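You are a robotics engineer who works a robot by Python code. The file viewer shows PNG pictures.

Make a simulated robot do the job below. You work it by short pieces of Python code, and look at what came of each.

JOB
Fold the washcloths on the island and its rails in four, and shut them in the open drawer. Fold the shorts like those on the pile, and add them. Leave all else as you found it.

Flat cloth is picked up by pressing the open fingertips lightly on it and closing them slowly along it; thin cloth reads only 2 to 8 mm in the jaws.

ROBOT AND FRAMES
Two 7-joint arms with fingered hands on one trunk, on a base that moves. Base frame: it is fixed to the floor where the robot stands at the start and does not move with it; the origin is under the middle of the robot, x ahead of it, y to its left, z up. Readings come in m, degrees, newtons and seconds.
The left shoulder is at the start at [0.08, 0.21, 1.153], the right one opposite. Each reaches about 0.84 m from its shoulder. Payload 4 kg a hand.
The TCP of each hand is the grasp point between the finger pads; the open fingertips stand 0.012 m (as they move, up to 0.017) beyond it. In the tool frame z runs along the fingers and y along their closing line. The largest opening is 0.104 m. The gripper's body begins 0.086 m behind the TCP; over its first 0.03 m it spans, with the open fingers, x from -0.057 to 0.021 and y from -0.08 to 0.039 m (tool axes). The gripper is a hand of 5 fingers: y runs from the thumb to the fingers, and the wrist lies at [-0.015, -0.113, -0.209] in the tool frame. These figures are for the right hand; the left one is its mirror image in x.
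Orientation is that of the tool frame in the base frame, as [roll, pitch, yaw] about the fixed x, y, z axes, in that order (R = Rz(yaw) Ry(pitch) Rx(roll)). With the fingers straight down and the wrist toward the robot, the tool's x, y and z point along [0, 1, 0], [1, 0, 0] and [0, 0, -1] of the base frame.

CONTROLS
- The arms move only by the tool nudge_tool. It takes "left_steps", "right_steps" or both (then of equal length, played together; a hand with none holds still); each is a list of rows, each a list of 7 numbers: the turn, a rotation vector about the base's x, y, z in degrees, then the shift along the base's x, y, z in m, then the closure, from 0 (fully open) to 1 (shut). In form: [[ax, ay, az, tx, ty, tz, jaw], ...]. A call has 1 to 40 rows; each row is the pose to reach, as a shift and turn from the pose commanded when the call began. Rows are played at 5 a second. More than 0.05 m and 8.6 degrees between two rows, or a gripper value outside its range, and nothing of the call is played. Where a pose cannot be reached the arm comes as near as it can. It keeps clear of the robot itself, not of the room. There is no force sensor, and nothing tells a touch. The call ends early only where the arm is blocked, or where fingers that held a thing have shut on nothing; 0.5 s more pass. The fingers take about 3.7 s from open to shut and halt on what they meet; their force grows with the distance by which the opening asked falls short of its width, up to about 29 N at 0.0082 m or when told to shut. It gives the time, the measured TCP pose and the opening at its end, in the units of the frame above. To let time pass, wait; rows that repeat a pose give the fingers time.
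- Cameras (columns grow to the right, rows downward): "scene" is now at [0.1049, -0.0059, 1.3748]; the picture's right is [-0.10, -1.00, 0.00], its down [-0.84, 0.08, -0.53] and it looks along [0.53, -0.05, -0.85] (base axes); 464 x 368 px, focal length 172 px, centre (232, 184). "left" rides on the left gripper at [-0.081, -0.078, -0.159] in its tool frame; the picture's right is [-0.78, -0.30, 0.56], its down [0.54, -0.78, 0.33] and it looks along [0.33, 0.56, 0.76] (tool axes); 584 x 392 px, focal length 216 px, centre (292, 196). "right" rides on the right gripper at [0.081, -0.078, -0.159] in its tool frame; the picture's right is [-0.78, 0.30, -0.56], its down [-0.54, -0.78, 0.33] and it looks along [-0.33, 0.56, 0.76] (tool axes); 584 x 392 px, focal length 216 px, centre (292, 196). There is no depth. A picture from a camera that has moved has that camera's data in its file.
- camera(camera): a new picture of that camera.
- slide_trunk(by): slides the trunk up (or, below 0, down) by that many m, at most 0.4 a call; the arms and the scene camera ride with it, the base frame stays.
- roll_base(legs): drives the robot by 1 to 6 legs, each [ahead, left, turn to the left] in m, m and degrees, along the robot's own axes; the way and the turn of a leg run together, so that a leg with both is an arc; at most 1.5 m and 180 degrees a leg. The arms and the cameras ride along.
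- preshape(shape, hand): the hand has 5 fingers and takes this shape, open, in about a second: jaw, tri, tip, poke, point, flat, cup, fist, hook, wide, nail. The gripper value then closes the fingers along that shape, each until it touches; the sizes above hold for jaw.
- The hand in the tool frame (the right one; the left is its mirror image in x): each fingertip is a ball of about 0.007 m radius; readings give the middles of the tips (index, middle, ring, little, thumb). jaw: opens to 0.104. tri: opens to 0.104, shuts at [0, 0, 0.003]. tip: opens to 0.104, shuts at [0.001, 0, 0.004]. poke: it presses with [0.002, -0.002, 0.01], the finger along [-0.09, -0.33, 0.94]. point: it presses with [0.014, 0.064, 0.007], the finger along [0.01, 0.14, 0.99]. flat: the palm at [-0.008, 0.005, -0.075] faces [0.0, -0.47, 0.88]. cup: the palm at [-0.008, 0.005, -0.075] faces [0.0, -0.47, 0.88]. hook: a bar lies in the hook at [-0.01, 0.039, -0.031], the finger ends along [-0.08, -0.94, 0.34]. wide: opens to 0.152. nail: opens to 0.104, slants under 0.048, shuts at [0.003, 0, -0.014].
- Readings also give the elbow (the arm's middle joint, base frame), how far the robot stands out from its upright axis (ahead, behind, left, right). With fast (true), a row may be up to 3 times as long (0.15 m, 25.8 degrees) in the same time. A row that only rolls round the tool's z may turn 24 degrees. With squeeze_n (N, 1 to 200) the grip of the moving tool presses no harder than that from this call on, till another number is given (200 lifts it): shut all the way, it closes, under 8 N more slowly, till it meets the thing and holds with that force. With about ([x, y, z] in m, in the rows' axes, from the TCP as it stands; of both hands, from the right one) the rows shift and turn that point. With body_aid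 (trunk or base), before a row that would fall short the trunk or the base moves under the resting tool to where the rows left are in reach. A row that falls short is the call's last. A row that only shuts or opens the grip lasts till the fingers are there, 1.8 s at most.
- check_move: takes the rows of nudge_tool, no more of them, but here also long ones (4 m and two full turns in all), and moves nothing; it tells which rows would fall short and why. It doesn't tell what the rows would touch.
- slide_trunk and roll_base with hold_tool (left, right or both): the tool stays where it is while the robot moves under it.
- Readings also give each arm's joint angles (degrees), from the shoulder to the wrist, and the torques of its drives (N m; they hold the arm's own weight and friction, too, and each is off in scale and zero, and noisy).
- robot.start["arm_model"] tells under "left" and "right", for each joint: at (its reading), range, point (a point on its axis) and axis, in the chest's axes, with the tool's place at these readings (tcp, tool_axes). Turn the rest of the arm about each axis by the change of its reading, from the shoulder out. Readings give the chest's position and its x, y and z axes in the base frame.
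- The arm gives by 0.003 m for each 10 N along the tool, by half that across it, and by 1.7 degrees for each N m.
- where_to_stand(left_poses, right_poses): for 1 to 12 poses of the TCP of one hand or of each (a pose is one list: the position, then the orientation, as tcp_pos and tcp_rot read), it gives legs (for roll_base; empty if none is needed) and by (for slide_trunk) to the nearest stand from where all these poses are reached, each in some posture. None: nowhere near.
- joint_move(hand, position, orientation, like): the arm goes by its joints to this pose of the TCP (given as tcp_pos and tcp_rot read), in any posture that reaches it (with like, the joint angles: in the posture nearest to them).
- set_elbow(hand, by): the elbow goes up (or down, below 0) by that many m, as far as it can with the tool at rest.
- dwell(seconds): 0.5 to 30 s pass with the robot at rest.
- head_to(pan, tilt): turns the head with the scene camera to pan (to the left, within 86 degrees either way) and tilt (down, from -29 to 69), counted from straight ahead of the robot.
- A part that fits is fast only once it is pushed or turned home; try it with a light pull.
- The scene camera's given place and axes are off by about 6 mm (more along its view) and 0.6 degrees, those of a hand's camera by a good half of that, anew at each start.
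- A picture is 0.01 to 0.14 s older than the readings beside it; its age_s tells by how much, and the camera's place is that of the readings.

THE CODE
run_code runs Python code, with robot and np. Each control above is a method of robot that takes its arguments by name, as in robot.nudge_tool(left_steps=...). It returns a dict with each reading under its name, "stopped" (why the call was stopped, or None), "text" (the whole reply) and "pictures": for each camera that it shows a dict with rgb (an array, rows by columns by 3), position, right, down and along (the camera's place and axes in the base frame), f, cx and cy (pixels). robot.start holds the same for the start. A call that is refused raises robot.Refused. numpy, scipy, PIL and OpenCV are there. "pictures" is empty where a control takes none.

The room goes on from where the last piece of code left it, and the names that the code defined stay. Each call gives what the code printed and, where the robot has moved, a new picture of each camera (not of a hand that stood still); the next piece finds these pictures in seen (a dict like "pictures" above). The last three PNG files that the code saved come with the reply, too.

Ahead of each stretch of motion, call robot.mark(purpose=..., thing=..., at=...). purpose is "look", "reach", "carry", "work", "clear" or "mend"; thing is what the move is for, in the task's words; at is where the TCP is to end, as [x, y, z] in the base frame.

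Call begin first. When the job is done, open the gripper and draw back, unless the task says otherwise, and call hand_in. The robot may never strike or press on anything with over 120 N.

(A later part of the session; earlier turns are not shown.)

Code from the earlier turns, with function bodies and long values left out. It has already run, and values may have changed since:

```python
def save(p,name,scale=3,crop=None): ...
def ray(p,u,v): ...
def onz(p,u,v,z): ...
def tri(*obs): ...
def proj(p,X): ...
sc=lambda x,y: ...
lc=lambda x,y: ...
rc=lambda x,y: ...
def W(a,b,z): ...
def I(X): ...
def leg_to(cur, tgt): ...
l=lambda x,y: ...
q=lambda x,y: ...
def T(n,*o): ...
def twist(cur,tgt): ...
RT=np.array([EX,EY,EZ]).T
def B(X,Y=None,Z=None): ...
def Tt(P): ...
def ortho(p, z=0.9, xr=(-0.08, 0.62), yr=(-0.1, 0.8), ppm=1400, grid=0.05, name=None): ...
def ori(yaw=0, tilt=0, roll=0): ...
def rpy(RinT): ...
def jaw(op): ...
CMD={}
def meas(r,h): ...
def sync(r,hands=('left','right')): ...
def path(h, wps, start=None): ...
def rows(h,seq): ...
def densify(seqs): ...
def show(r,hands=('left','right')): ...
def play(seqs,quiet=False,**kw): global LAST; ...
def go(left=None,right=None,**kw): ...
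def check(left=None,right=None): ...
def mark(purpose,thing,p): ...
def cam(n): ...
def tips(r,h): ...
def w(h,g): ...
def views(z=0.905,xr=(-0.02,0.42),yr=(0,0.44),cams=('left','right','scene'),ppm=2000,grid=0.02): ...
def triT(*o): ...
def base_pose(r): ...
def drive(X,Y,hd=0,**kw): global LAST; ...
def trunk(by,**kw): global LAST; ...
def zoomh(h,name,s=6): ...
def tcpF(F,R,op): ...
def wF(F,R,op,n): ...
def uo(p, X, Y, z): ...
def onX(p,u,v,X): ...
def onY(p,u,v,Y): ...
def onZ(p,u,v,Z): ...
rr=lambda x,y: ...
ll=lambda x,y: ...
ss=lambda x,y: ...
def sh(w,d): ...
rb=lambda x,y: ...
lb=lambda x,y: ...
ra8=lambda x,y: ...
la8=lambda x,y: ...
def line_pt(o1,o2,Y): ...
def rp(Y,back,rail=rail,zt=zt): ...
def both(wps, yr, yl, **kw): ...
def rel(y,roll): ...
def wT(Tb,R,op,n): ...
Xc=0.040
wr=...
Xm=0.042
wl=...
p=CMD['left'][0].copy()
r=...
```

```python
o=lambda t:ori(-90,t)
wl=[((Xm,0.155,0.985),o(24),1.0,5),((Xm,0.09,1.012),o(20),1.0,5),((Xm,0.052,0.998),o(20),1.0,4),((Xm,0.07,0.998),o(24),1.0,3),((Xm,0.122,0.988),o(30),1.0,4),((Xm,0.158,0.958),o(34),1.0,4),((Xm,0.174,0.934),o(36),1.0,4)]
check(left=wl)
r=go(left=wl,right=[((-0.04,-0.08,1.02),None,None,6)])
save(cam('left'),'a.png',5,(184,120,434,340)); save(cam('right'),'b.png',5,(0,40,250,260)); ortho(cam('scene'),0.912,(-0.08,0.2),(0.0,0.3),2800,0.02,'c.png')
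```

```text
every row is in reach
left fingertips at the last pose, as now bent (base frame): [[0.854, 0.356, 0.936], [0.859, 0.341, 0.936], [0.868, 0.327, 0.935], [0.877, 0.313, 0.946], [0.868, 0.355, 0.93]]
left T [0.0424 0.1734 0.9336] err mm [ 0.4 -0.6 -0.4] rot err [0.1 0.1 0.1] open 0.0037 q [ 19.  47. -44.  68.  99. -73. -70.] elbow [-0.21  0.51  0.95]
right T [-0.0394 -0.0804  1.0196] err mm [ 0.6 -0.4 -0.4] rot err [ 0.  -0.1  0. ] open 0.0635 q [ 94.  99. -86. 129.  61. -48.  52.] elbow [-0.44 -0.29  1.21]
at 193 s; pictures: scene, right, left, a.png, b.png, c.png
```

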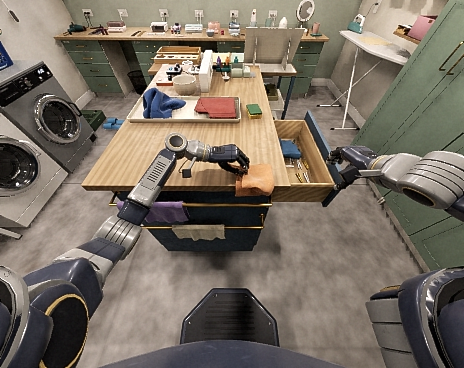

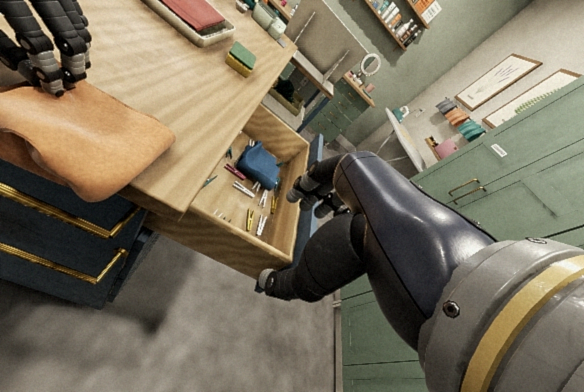

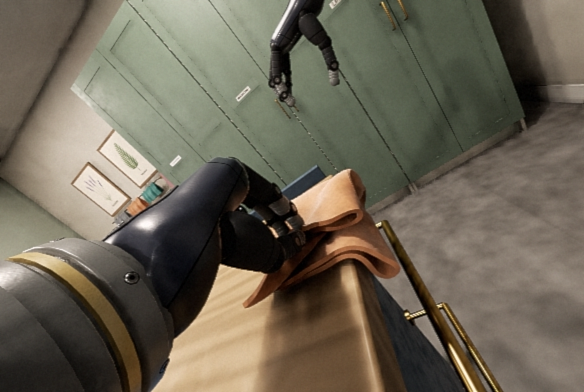

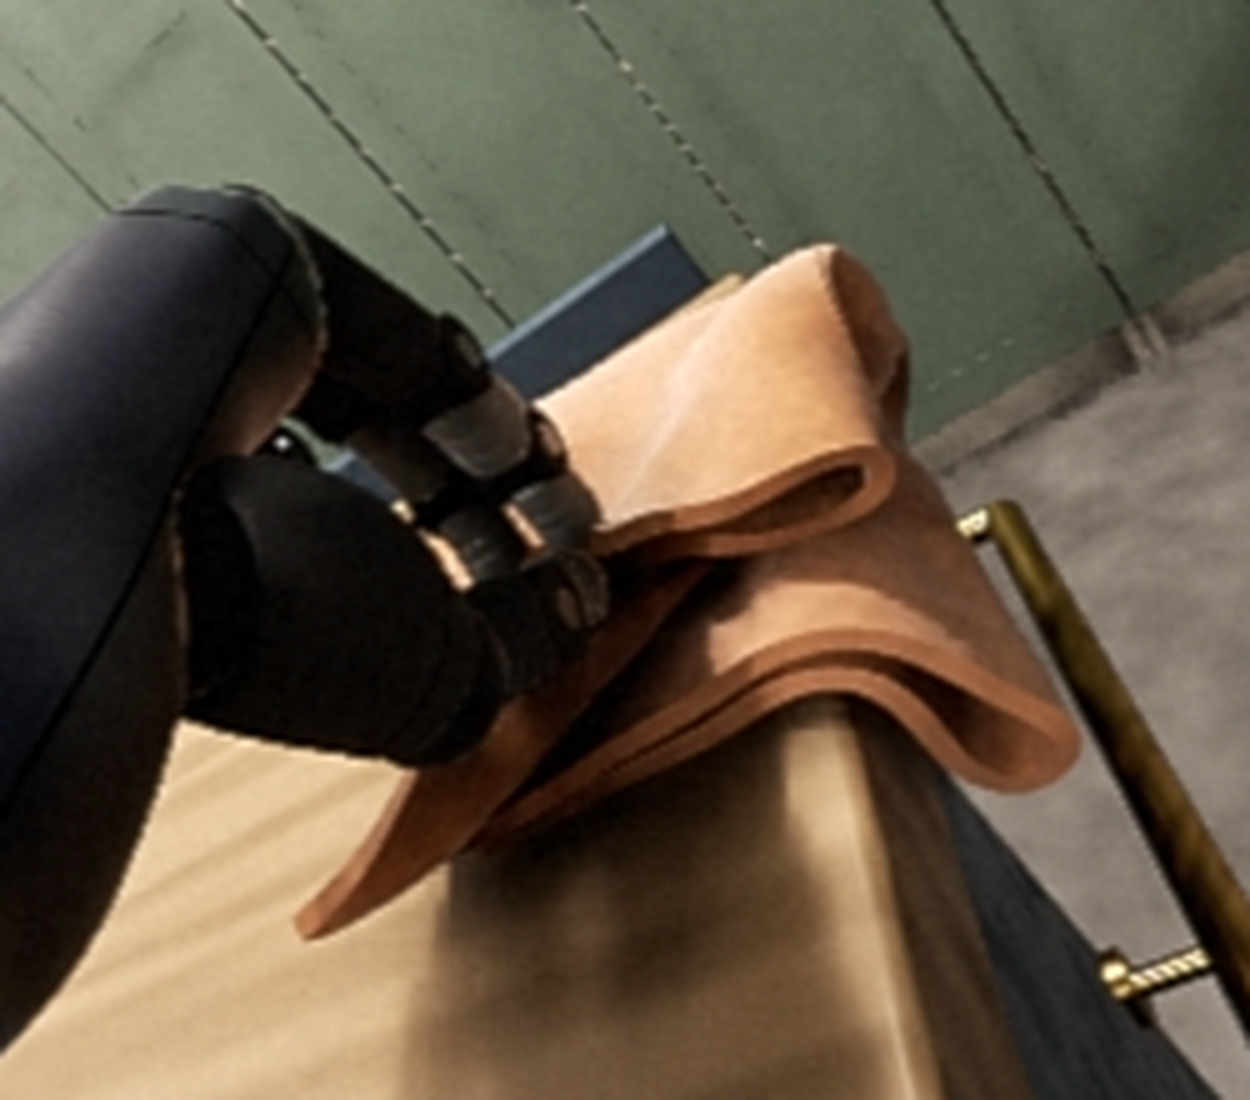

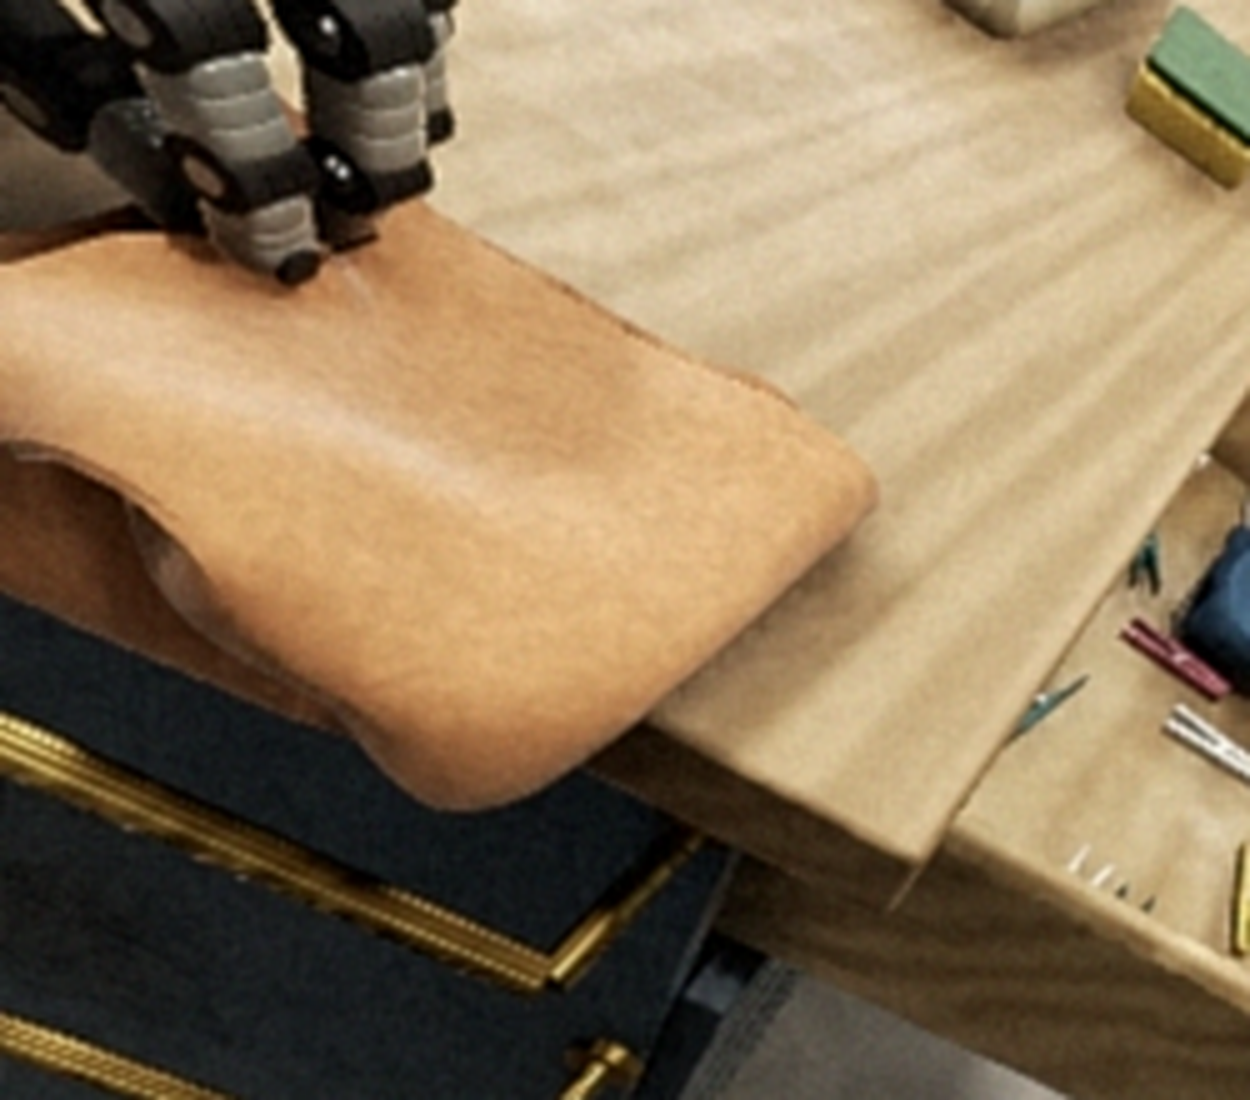

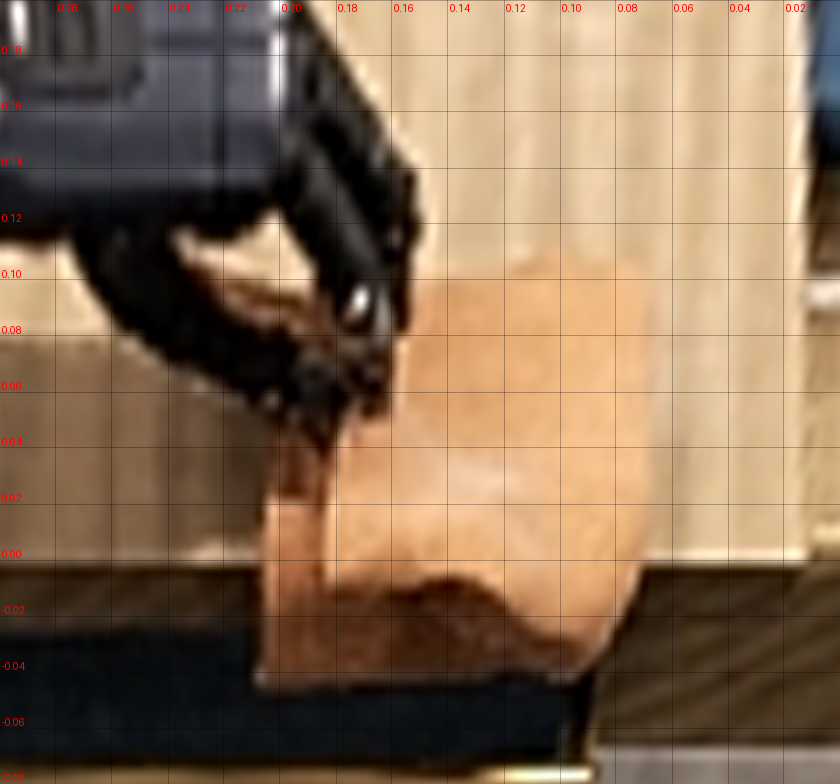

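```python
wl=[((Xm-0.002,0.182,0.929),o(32),1.0,3),wF((Xm-0.002,0.174,0.934),o(6),0.045,9)]
r=go(left=wl)
mark('clear','orange washcloth',[0.0,0.36,1.02])
r=go(left=[((Xm,0.225,0.97),o(6),None,4),((0.0,0.37,1.015),ori(-10,5),None,11)],right=[(None,None,None,5),((-0.04,0.10,1.0),ori(0,18),jaw(0.066),10)])
views(0.912,(-0.08,0.2),(0.0,0.3),cams=('left','right'),ppm=2800); save(cam('left'),'c.png',6,(380,20,584,200))
```

```text
left T [0.0404 0.2035 0.9348] err mm [ 0.4 -0.3 -0.1] rot err [ 0.1  0.3 -0. ] open 0.043 q [ 17.  63. -55.  72.  84. -82. -48.] elbow [-0.16  0.52  1.02]
left T [0.0007 0.3706 1.0147] err mm [ 0.7  0.6 -0.3] rot err [-0.  -0.1 -0. ] open 0.0445 q [  42.   62.  -57.  118.   43. -100.   37.] elbow [-0.22  0.62  1.02]
right T [-0.039   0.1002  0.9992] err mm [ 1.   0.2 -0.8] rot err [-0.   0.1 -0. ] open 0.0635 q [ 44.  94. -92. 133.  36. -86.  93.] elbow [-0.2  -0.21  1.19]
at 200 s; pictures: scene, right, left, a.png, b.png, c.png
```

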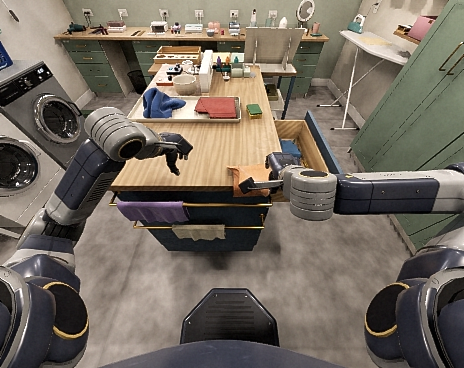

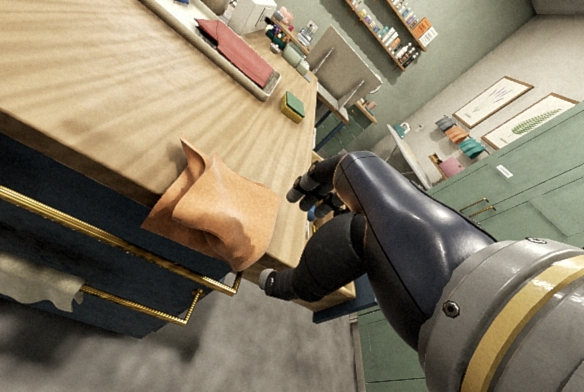

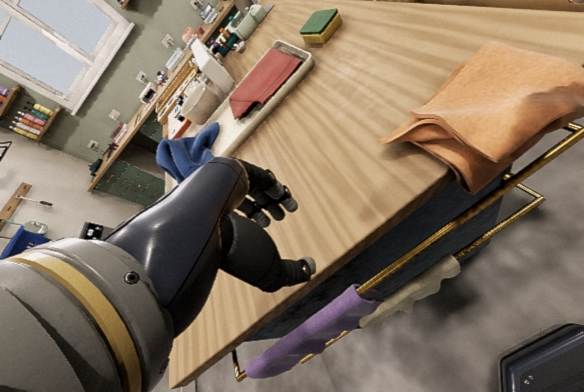

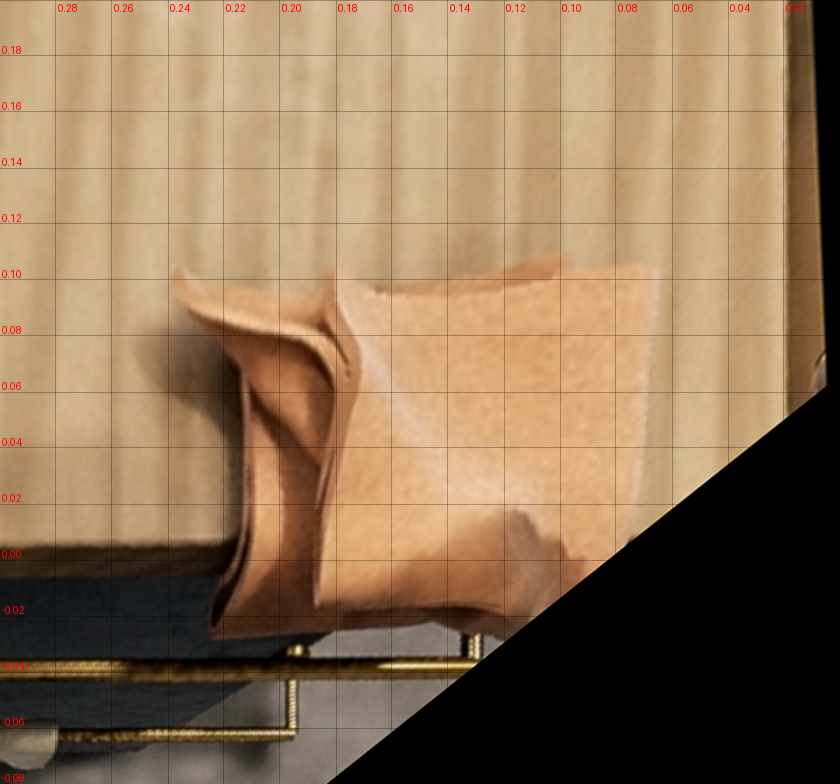

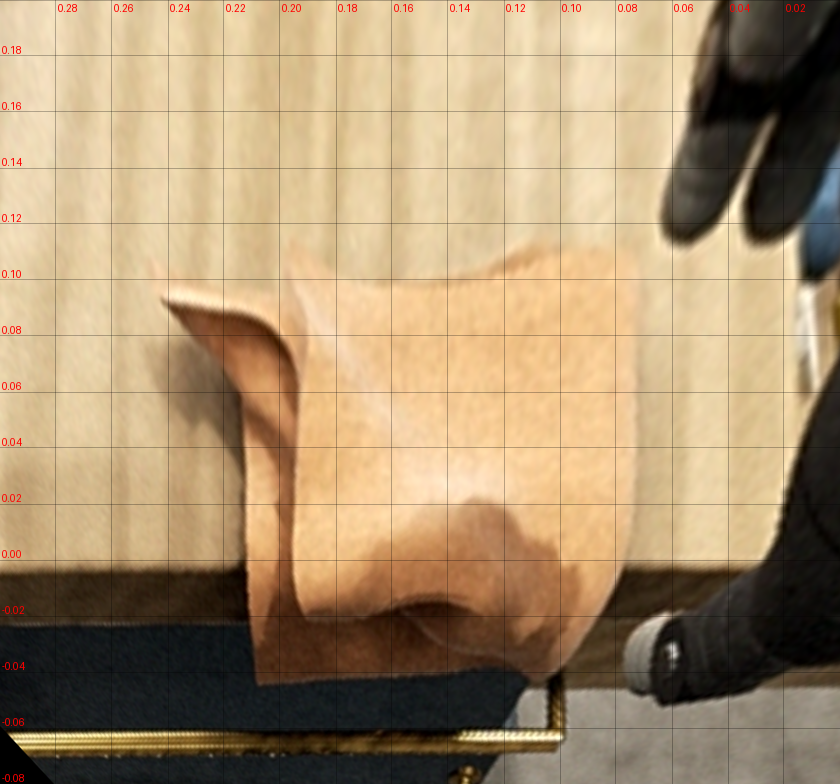

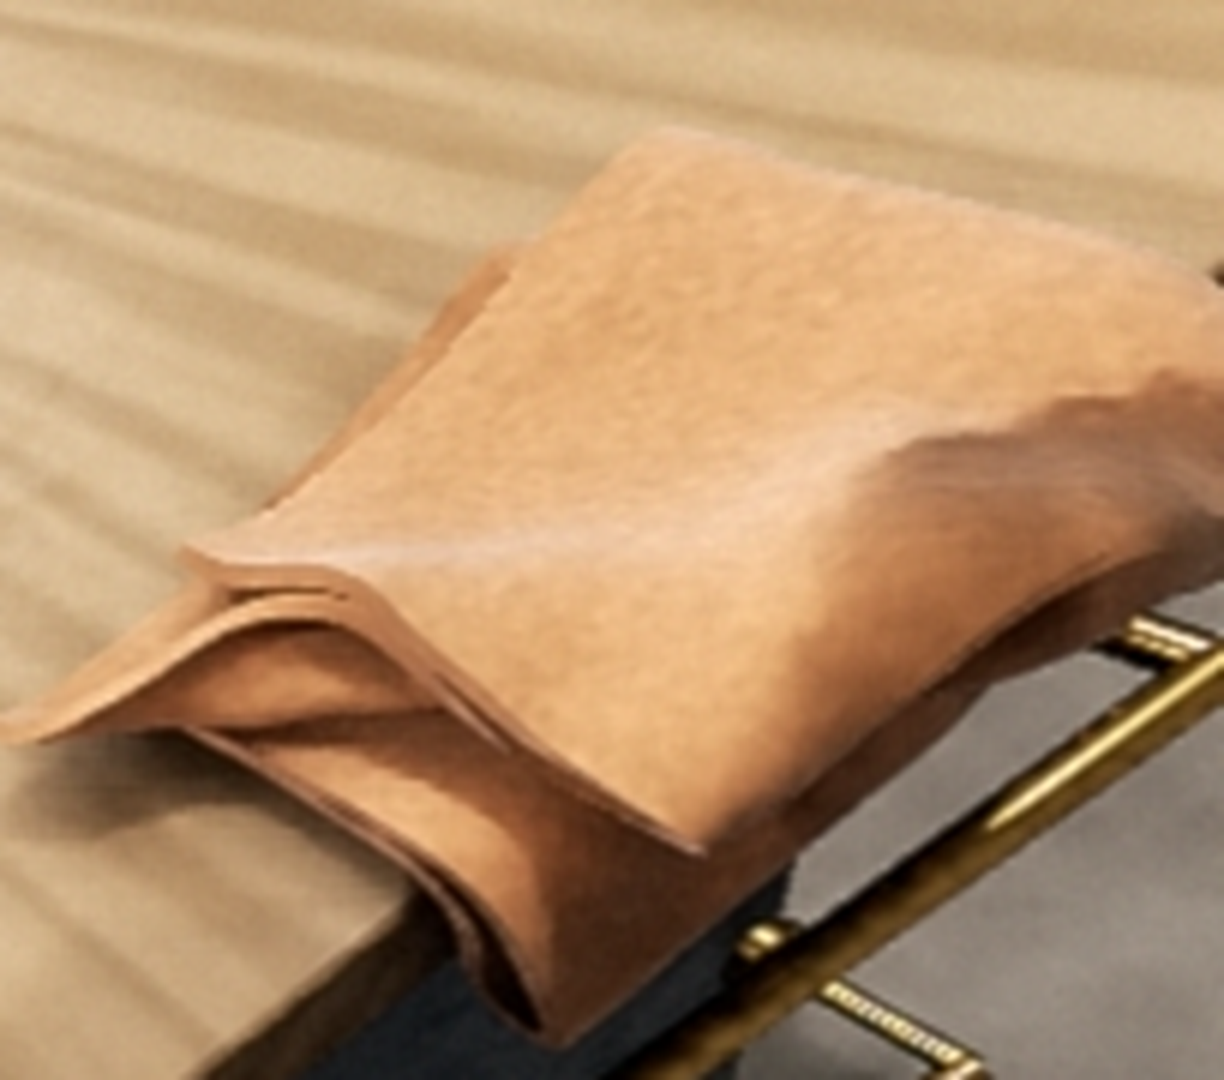

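```python
Lc,Rc,Sc=cam('left'),cam('right'),cam('scene')
print('top near corner',triT(uo(Lc,-0.016,0.187,0.912),uo(Rc,-0.02,0.191,0.912)))
print('bottom near corner',triT(uo(Lc,-0.027,0.224,0.912),uo(Rc,-0.044,0.208,0.912)))
print('L3 far corner',triT(uo(Lc,0.103,0.236,0.912),uo(Rc,0.106,0.245,0.912)))
print('L4 far corner',triT(uo(Lc,0.104,0.181,0.912),uo(Rc,0.112,0.197,0.912)))
print('lip',triT(uo(Lc,0.072,0.182,0.912),uo(Rc,0.078,0.196,0.912)))
print('L4 edge',triT(uo(Lc,0.03,0.184,0.912),uo(Rc,0.03,0.194,0.912)))
save(Rc,'a.png',8,(130,120,300,290)); save(Sc,'b.png',16,(215,150,290,210))
```

```text
top near corner (array([-0.019,  0.19 ,  0.914]), [0.0024, 0.0024])
bottom near corner (array([-0.017,  0.212,  0.87 ]), [0.0032, 0.0032])
L3 far corner (array([0.09 , 0.241, 0.926]), [0.0012, 0.0012])
L4 far corner (array([0.082, 0.195, 0.937]), [0.0014, 0.0014])
lip (array([0.055, 0.194, 0.934]), [0.0015, 0.0015])
L4 edge (array([0.021, 0.192, 0.925]), [0.0023, 0.0023])
at 200 s; pictures: a.png, b.png
```

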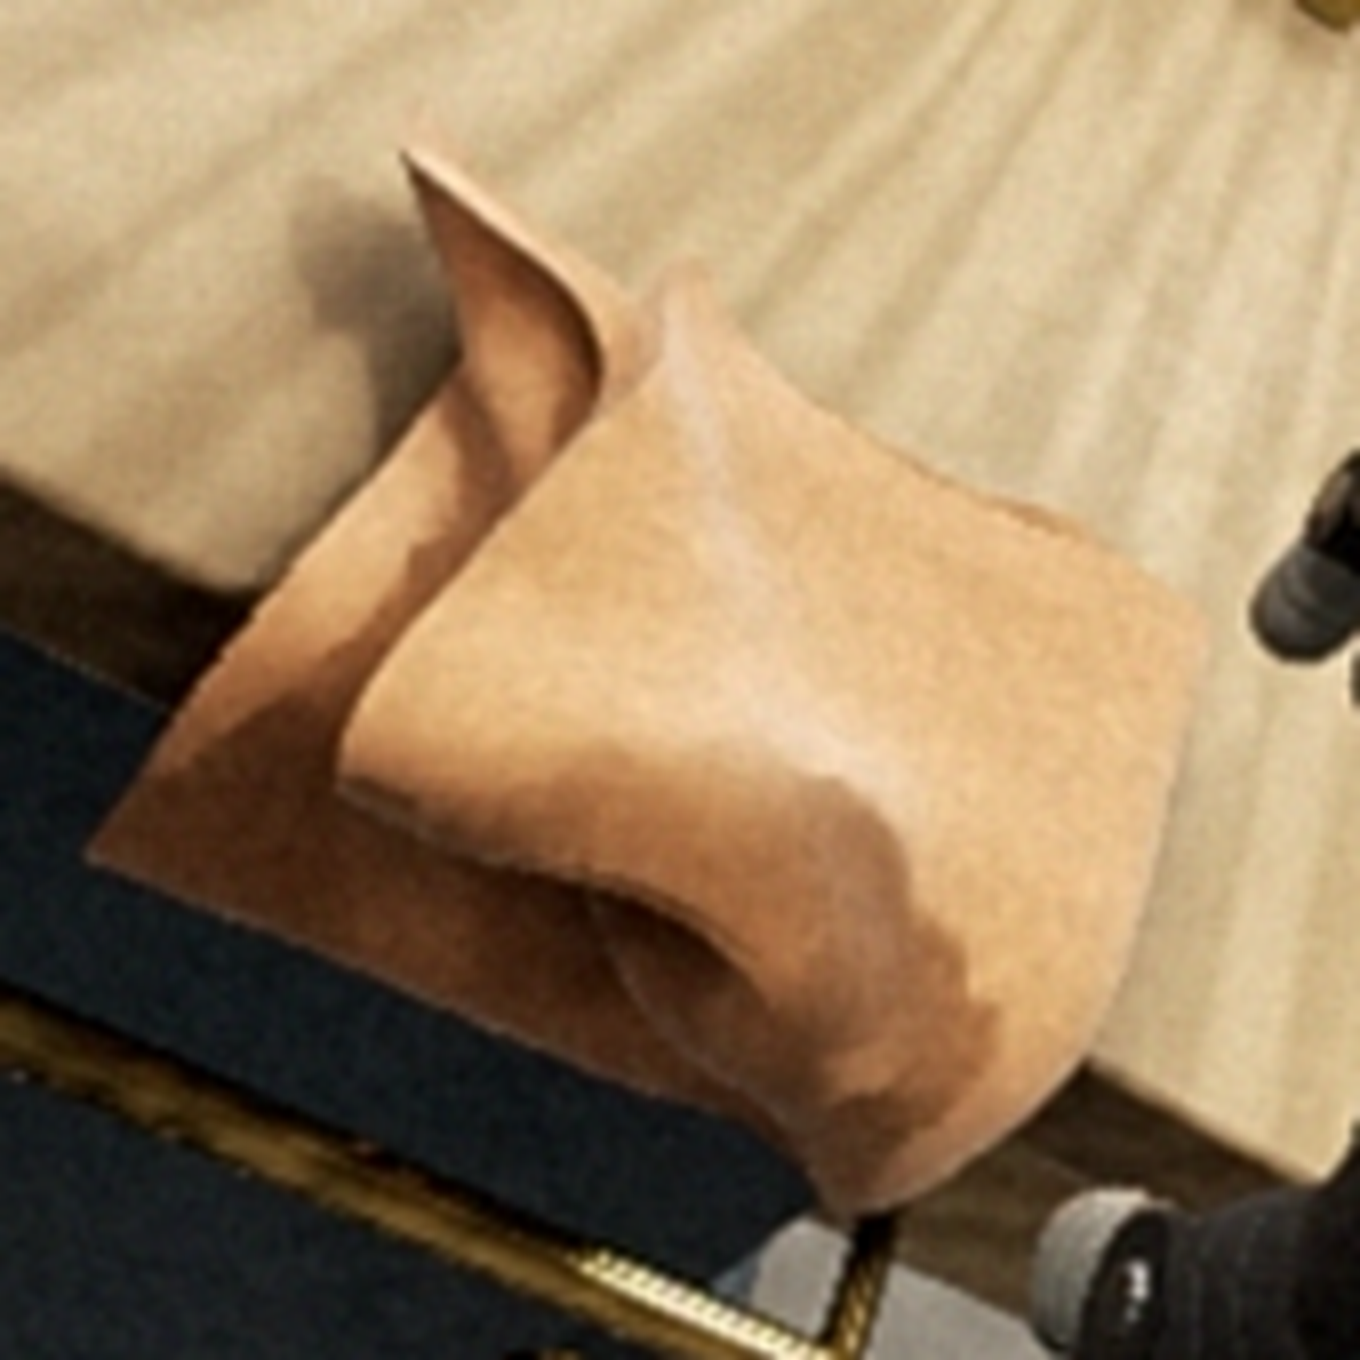

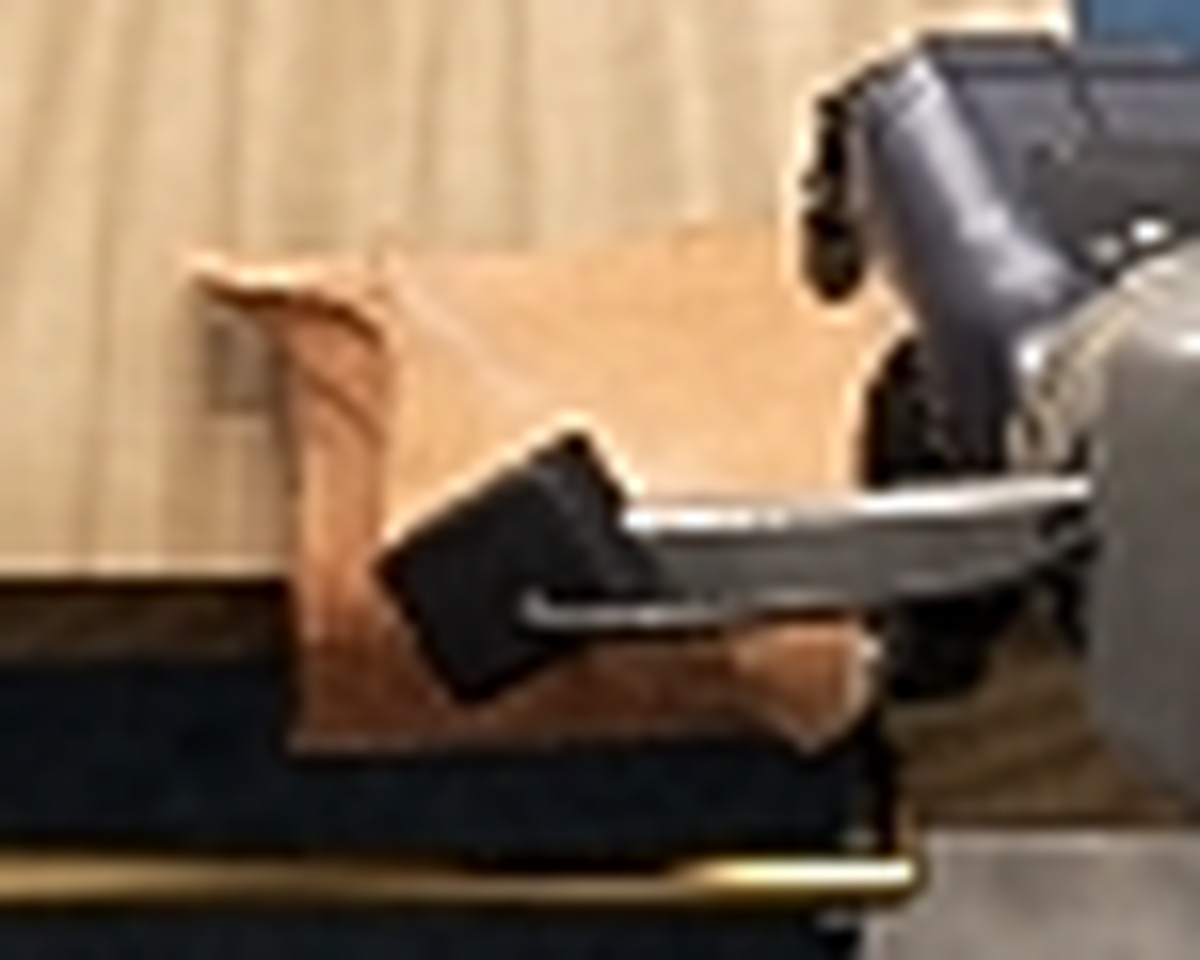

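```python
Xm=0.038
mark('mend','orange washcloth, redo the second fold',[Xm,0.0,0.95])
wl=[wT((Xm,0.27,0.95),o(36),0.034,11),wT((Xm,0.225,0.9185),o(38),0.034,4),wT((Xm,0.186,0.9175),o(38),0.034,5),wT((Xm,0.174,0.919),o(36),0.008,6),(None,None,1.0,3)]
check(left=wl)
r=go(left=wl,right=[((-0.05,-0.07,1.02),None,None,8)])
print(tips(r,'left'))
save(cam('left'),'a.png',5,(184,120,434,340)); save(cam('right'),'b.png',5,(0,40,250,260))
```

```text
every row is in reach
left fingertips at the last pose, as now bent (base frame): [[0.829, 0.355, 0.942], [0.833, 0.339, 0.942], [0.839, 0.323, 0.945], [0.848, 0.309, 0.956], [0.878, 0.361, 0.907]]
left T [0.0386 0.1664 0.9276] err mm [ 0.6 -0.5 -0.3] rot err [-0.1  0.1 -0.1] open 0.0085 q [ 21.  48. -50.  68. 102. -70. -70.] elbow [-0.2   0.52  0.96]
right T [-0.0496 -0.0699  1.019 ] err mm [ 0.4  0.1 -1. ] rot err [0.  0.2 0. ] open 0.0635 q [ 95.  99. -88. 134.  54. -47.  58.] elbow [-0.45 -0.28  1.21]
[[0.0339 0.1547 0.9308]
 [0.0496 0.1575 0.9308]
 [0.0666 0.1609 0.9311]
 [0.0798 0.1676 0.9419]
 [0.0379 0.17   0.9239]]
at 207 s; pictures: scene, right, left, a.png, b.png
```

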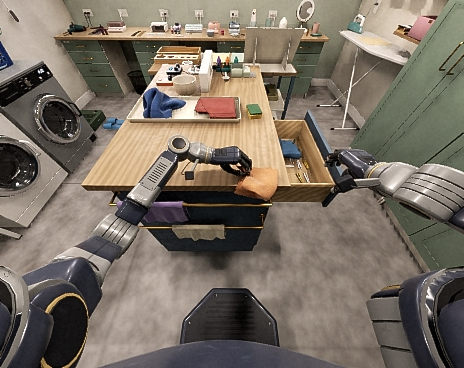

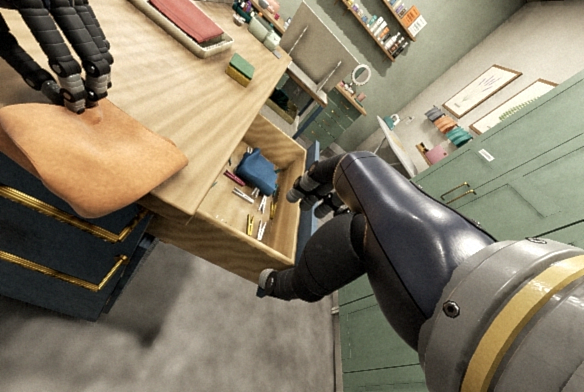

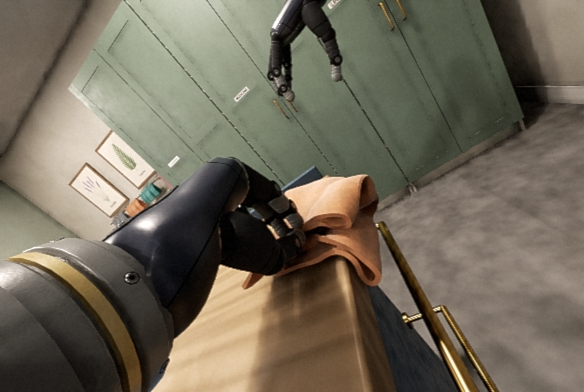

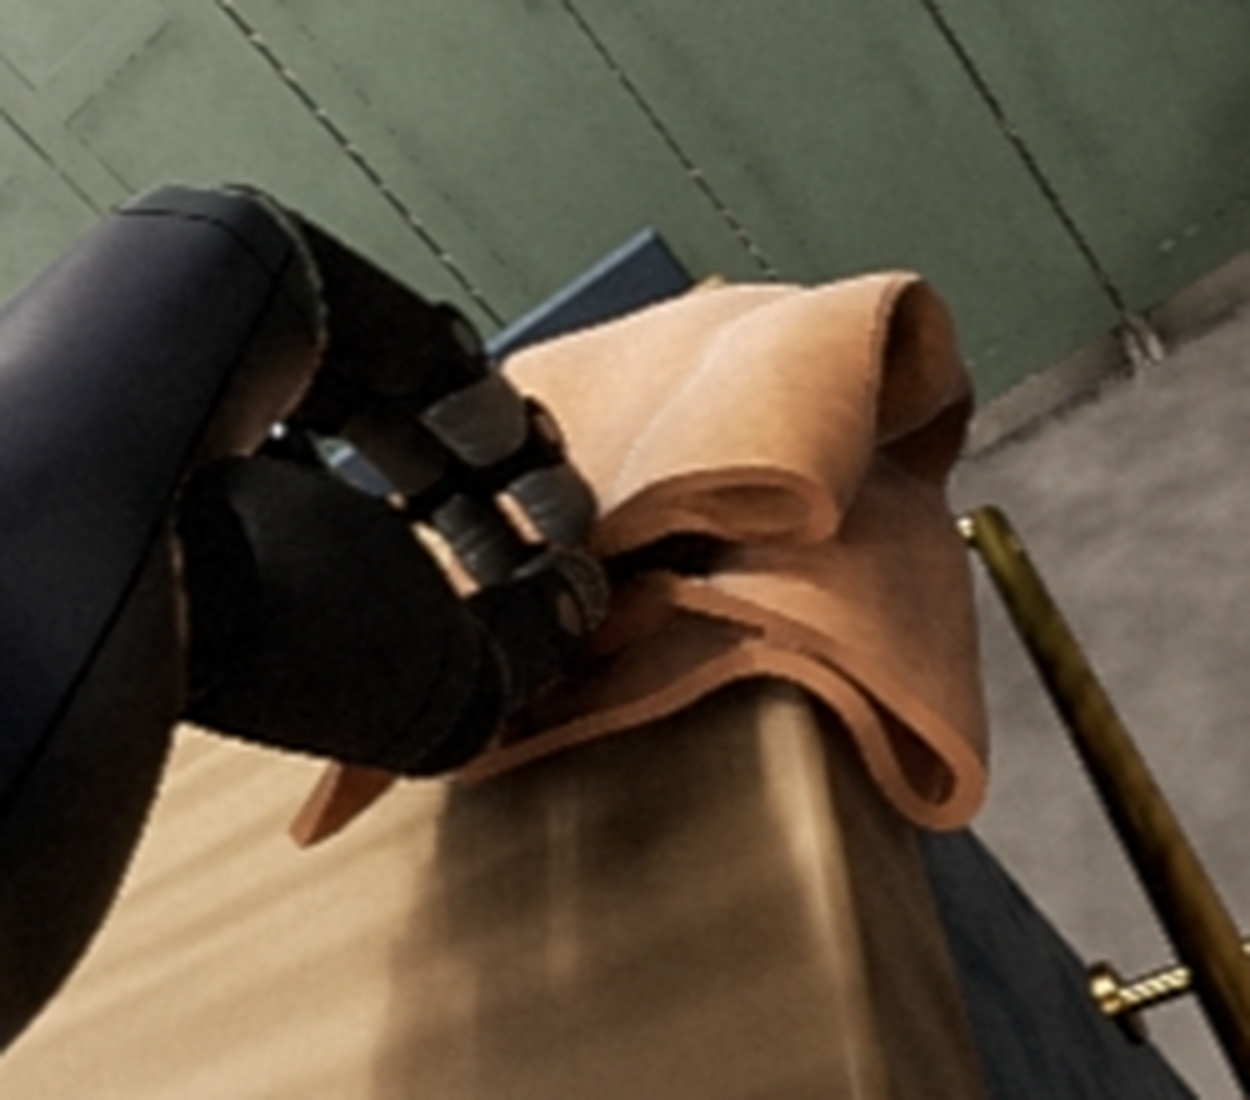

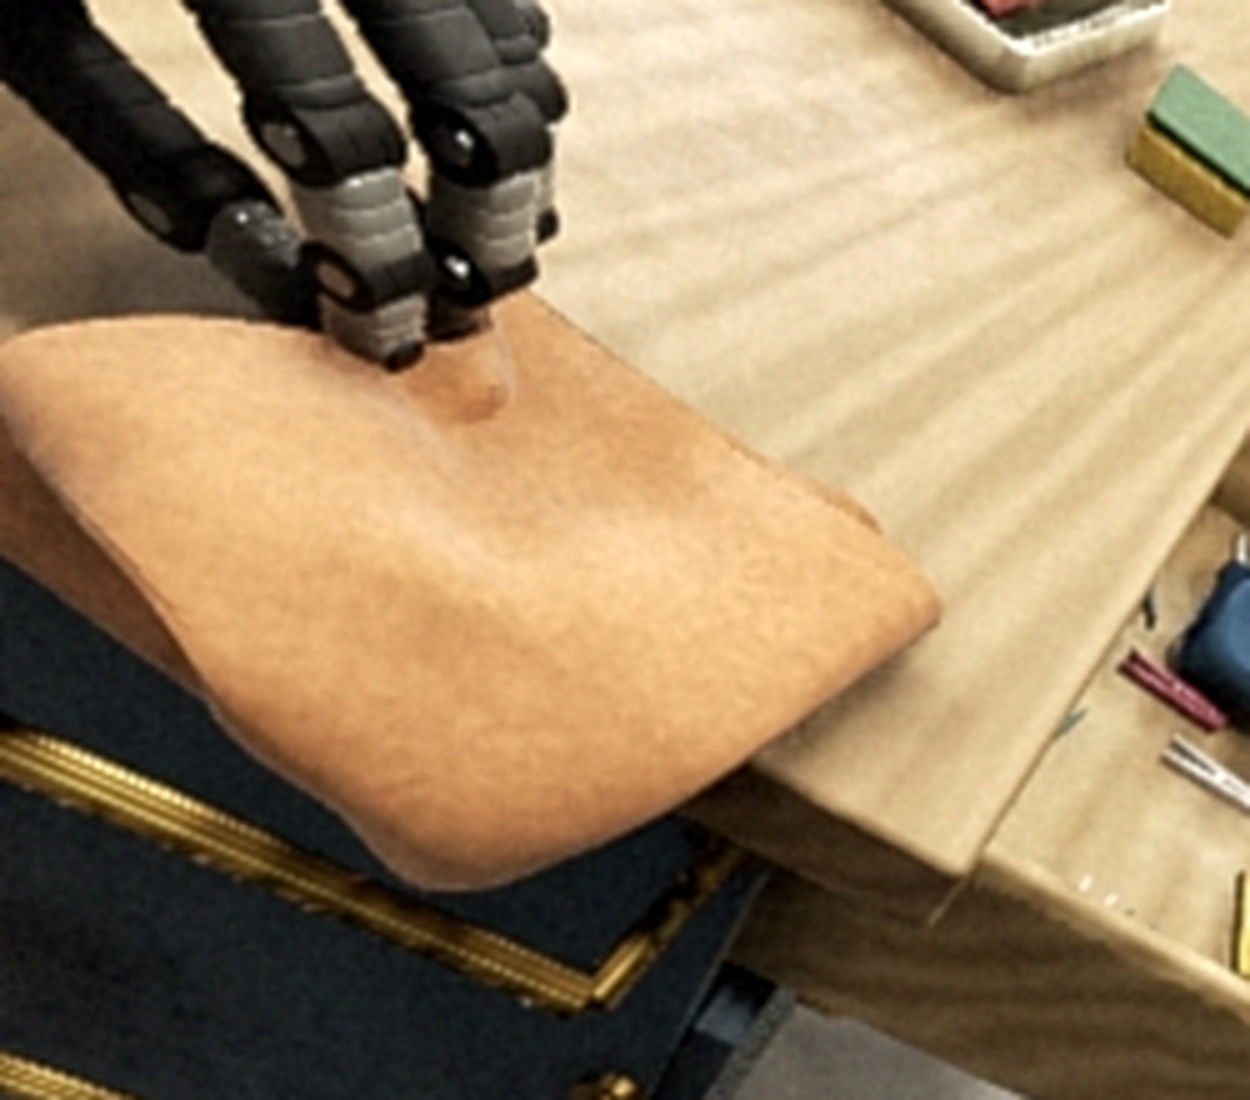

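```python
r=go(left=[((Xm,0.155,0.965),o(30),1.0,4),((Xm,0.125,0.99),o(24),1.0,4)])
save(cam('left'),'a.png',4.5,(184,120,454,370)); save(cam('right'),'b.png',5,(0,0,250,240)); save(cam('scene'),'c.png',14,(215,140,295,210))
```

```text
STOPPED stopped in row 7 (left hand): the held thing left the tool; the commanded pose is now the measured one
left T [0.0385 0.1298 0.9863] err mm [ 0.5  4.8 -3.7] rot err [-1.9  0.3 -0.2] open 0.0 q [ 15.  61. -53.  71.  97. -68. -52.] elbow [-0.16  0.51  1.01]
Traceback (most recent call last):
  File "code64", line 2, in <module>
    r=go(left=[((Xm,0.155,0.965),o(30),1.0,4),((Xm,0.125,0.99),o(24),1.0,4)])
  File "code15", line 62, in go
    return play({h:path(h,w) for h,w in (('left',left),('right',right)) if w},**kw)
  File "code15", line 58, in play
    print('STOPPED',r['stopped']); show(r,seqs.keys()); sync(r,seqs.keys()); raise RuntimeError('stopped')
                                                                             ^^^^^^^^^^^^^^^^^^^^^^^^^^^^^
RuntimeError: stopped
at 209 s; pictures: scene, left
```

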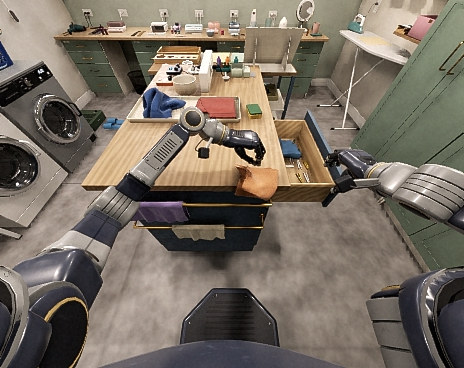

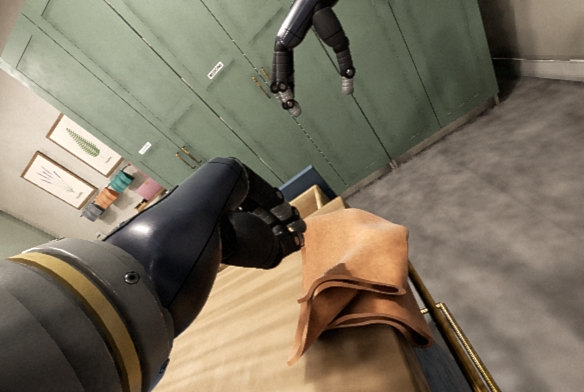

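```python
CMD['left']=(CMD['left'][0],CMD['left'][1],1.0)
save(cam('left'),'a.png',6,(260,190,460,380)); save(cam('right'),'b.png',5,(0,40,250,260)); ortho(cam('scene'),0.912,(-0.08,0.2),(0.0,0.3),2800,0.02,'c.png')
```

```text
at 209 s; pictures: a.png, b.png, c.png
```

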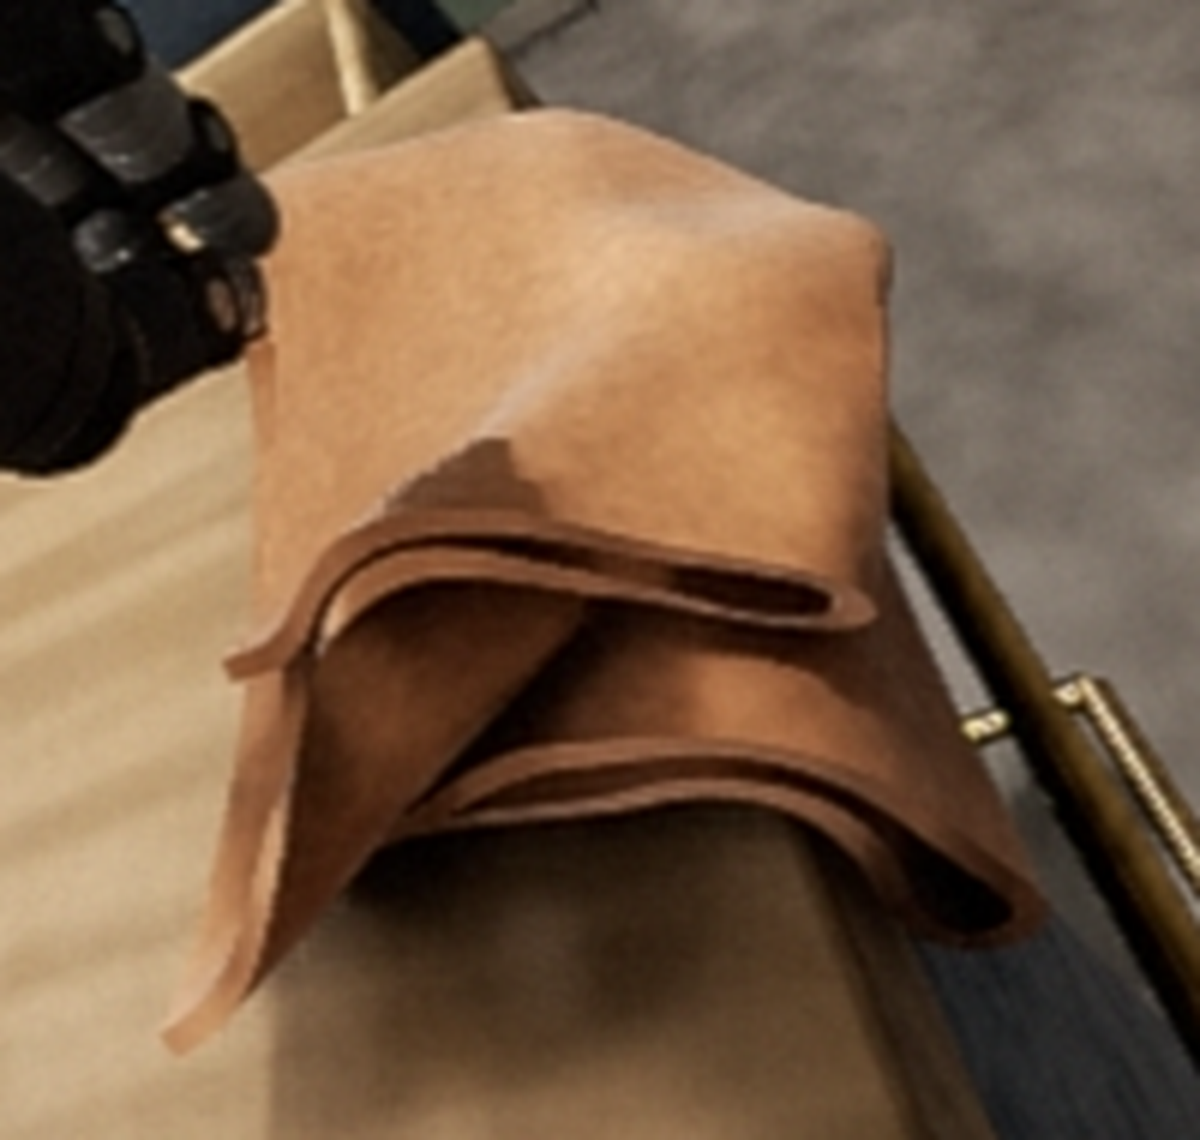

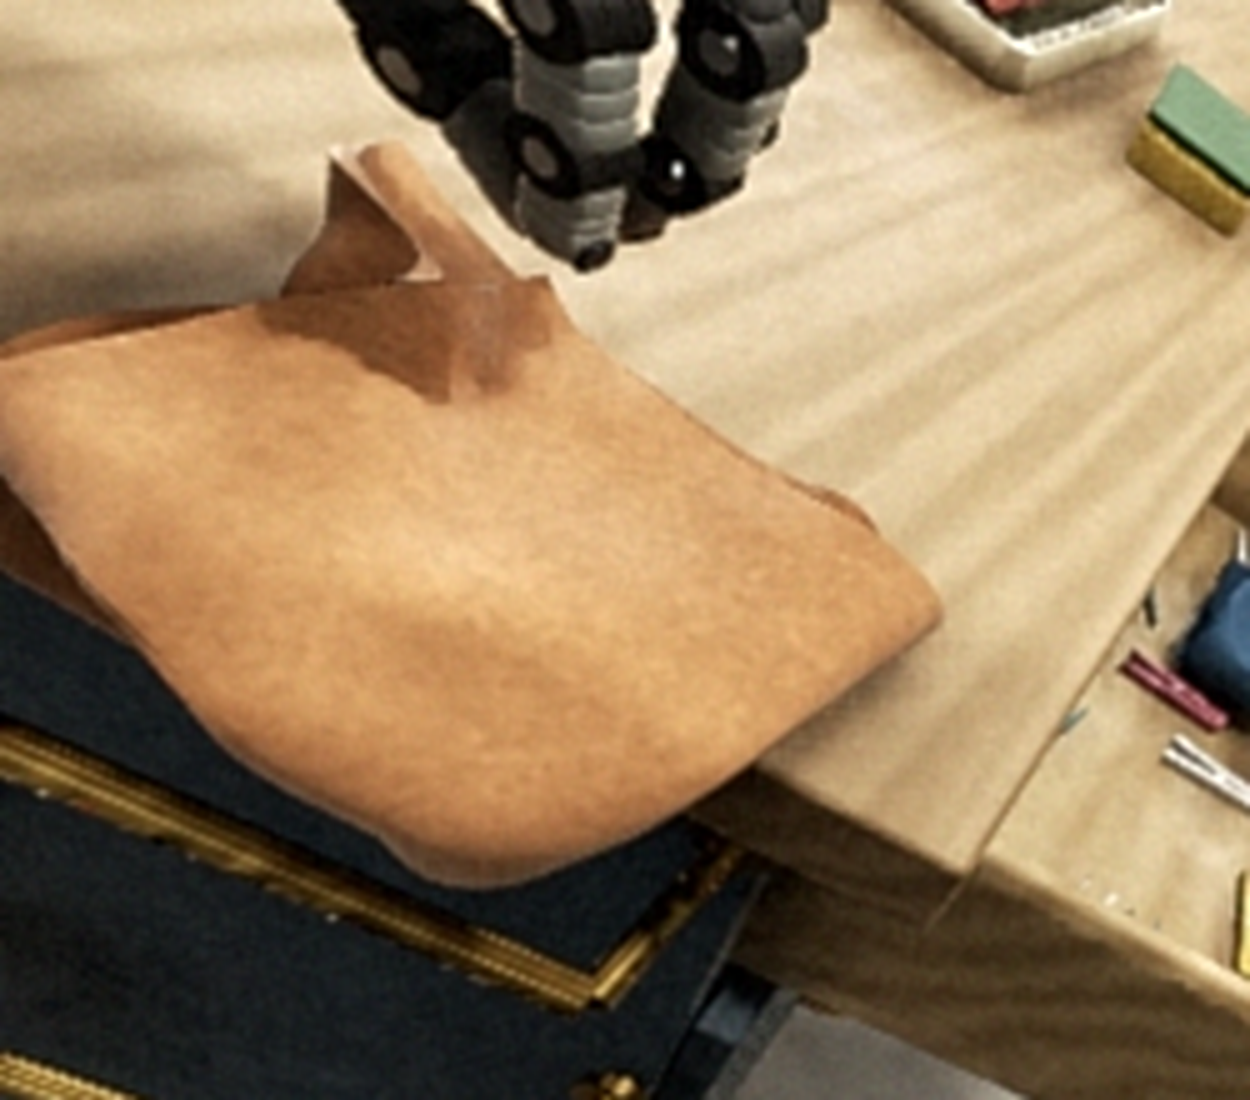

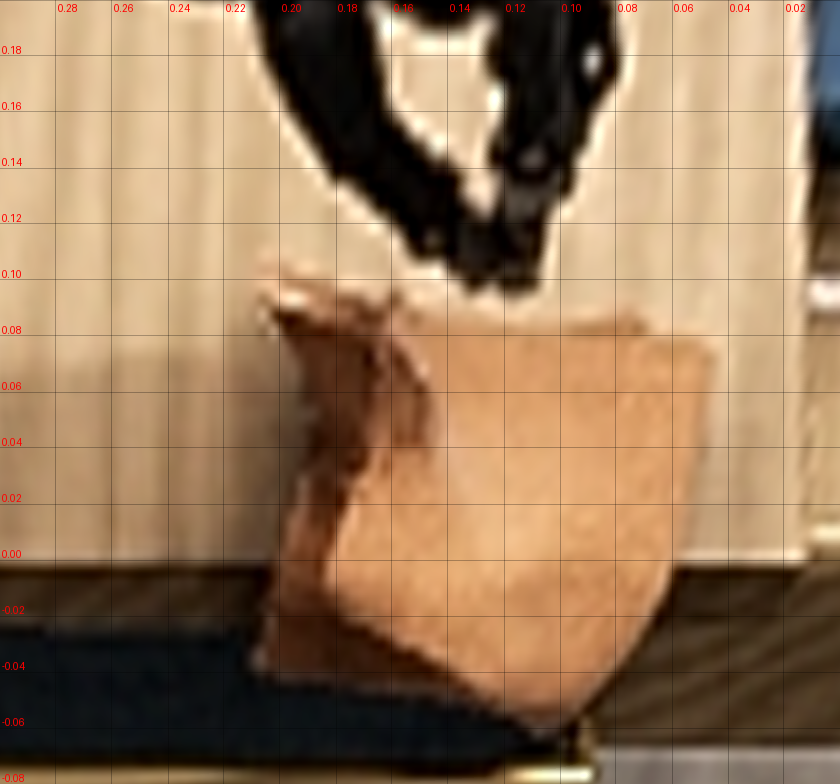

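```python
Lc,Rc,Sc=cam('left'),cam('right'),cam('scene')
la=lambda x,y:(Lc,260+x/6,190+y/6); rb_=lambda x,y:(Rc,x/5,40+y/5)
print('top near corner',triT(la(875,610),uo(Sc,-0.008,0.184,0.912)))
print('L4 far corner',triT(la(228,665),rb_(548,277),uo(Sc,0.095,0.158,0.912)))
print('L3 far corner',triT(la(168,1040),rb_(375,145),uo(Sc,0.105,0.205,0.912)))
print('bottom near corner',triT(la(1045,915),uo(Sc,-0.04,0.21,0.912)))
# top lip: rays of the left camera cut by the surface that the right camera's silhouette spans
n=np.cross(*[RT.T@ray(*rb_(*q_))[1] for q_ in((0,358),(450,283))]); oc=Tt(Rc['position'])
for pt in ((800,575),(700,555),(600,530),(500,510),(420,510),(700,600),(600,580)):
    o_,d=ray(*la(*pt)); o_=Tt(o_); d=RT.T@d; print(pt,(o_+d*((oc-o_)@n)/(d@n)).round(3))
for pt in ((500,770),(600,745),(700,740),(800,760)): print('L2 edge',onY(*la(*pt),0.195).round(3))
```

```text
top near corner (array([-0.019,  0.183,  0.93 ]), [0.0028, 0.0028])
L4 far corner (array([0.073, 0.158, 0.936]), [0.0026, 0.0016, 0.0035])
L3 far corner (array([0.086, 0.203, 0.932]), [0.0043, 0.0025, 0.0031])
bottom near corner (array([-0.016,  0.204,  0.884]), [0.0068, 0.0068])
(800, 575) [-0.012  0.175  0.934]
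(700, 555) [-0.002  0.17   0.938]
(600, 530) [0.008 0.164 0.942]
(500, 510) [0.019 0.158 0.947]
(420, 510) [0.03  0.154 0.949]
(700, 600) [0.001 0.173 0.934]
(600, 580) [0.012 0.168 0.938]
L2 edge [0.024 0.195 0.955]
L2 edge [0.012 0.195 0.953]
L2 edge [0.003 0.195 0.946]
L2 edge [-0.003  0.195  0.934]
at 209 s; pictures: none, as the robot has not moved
```

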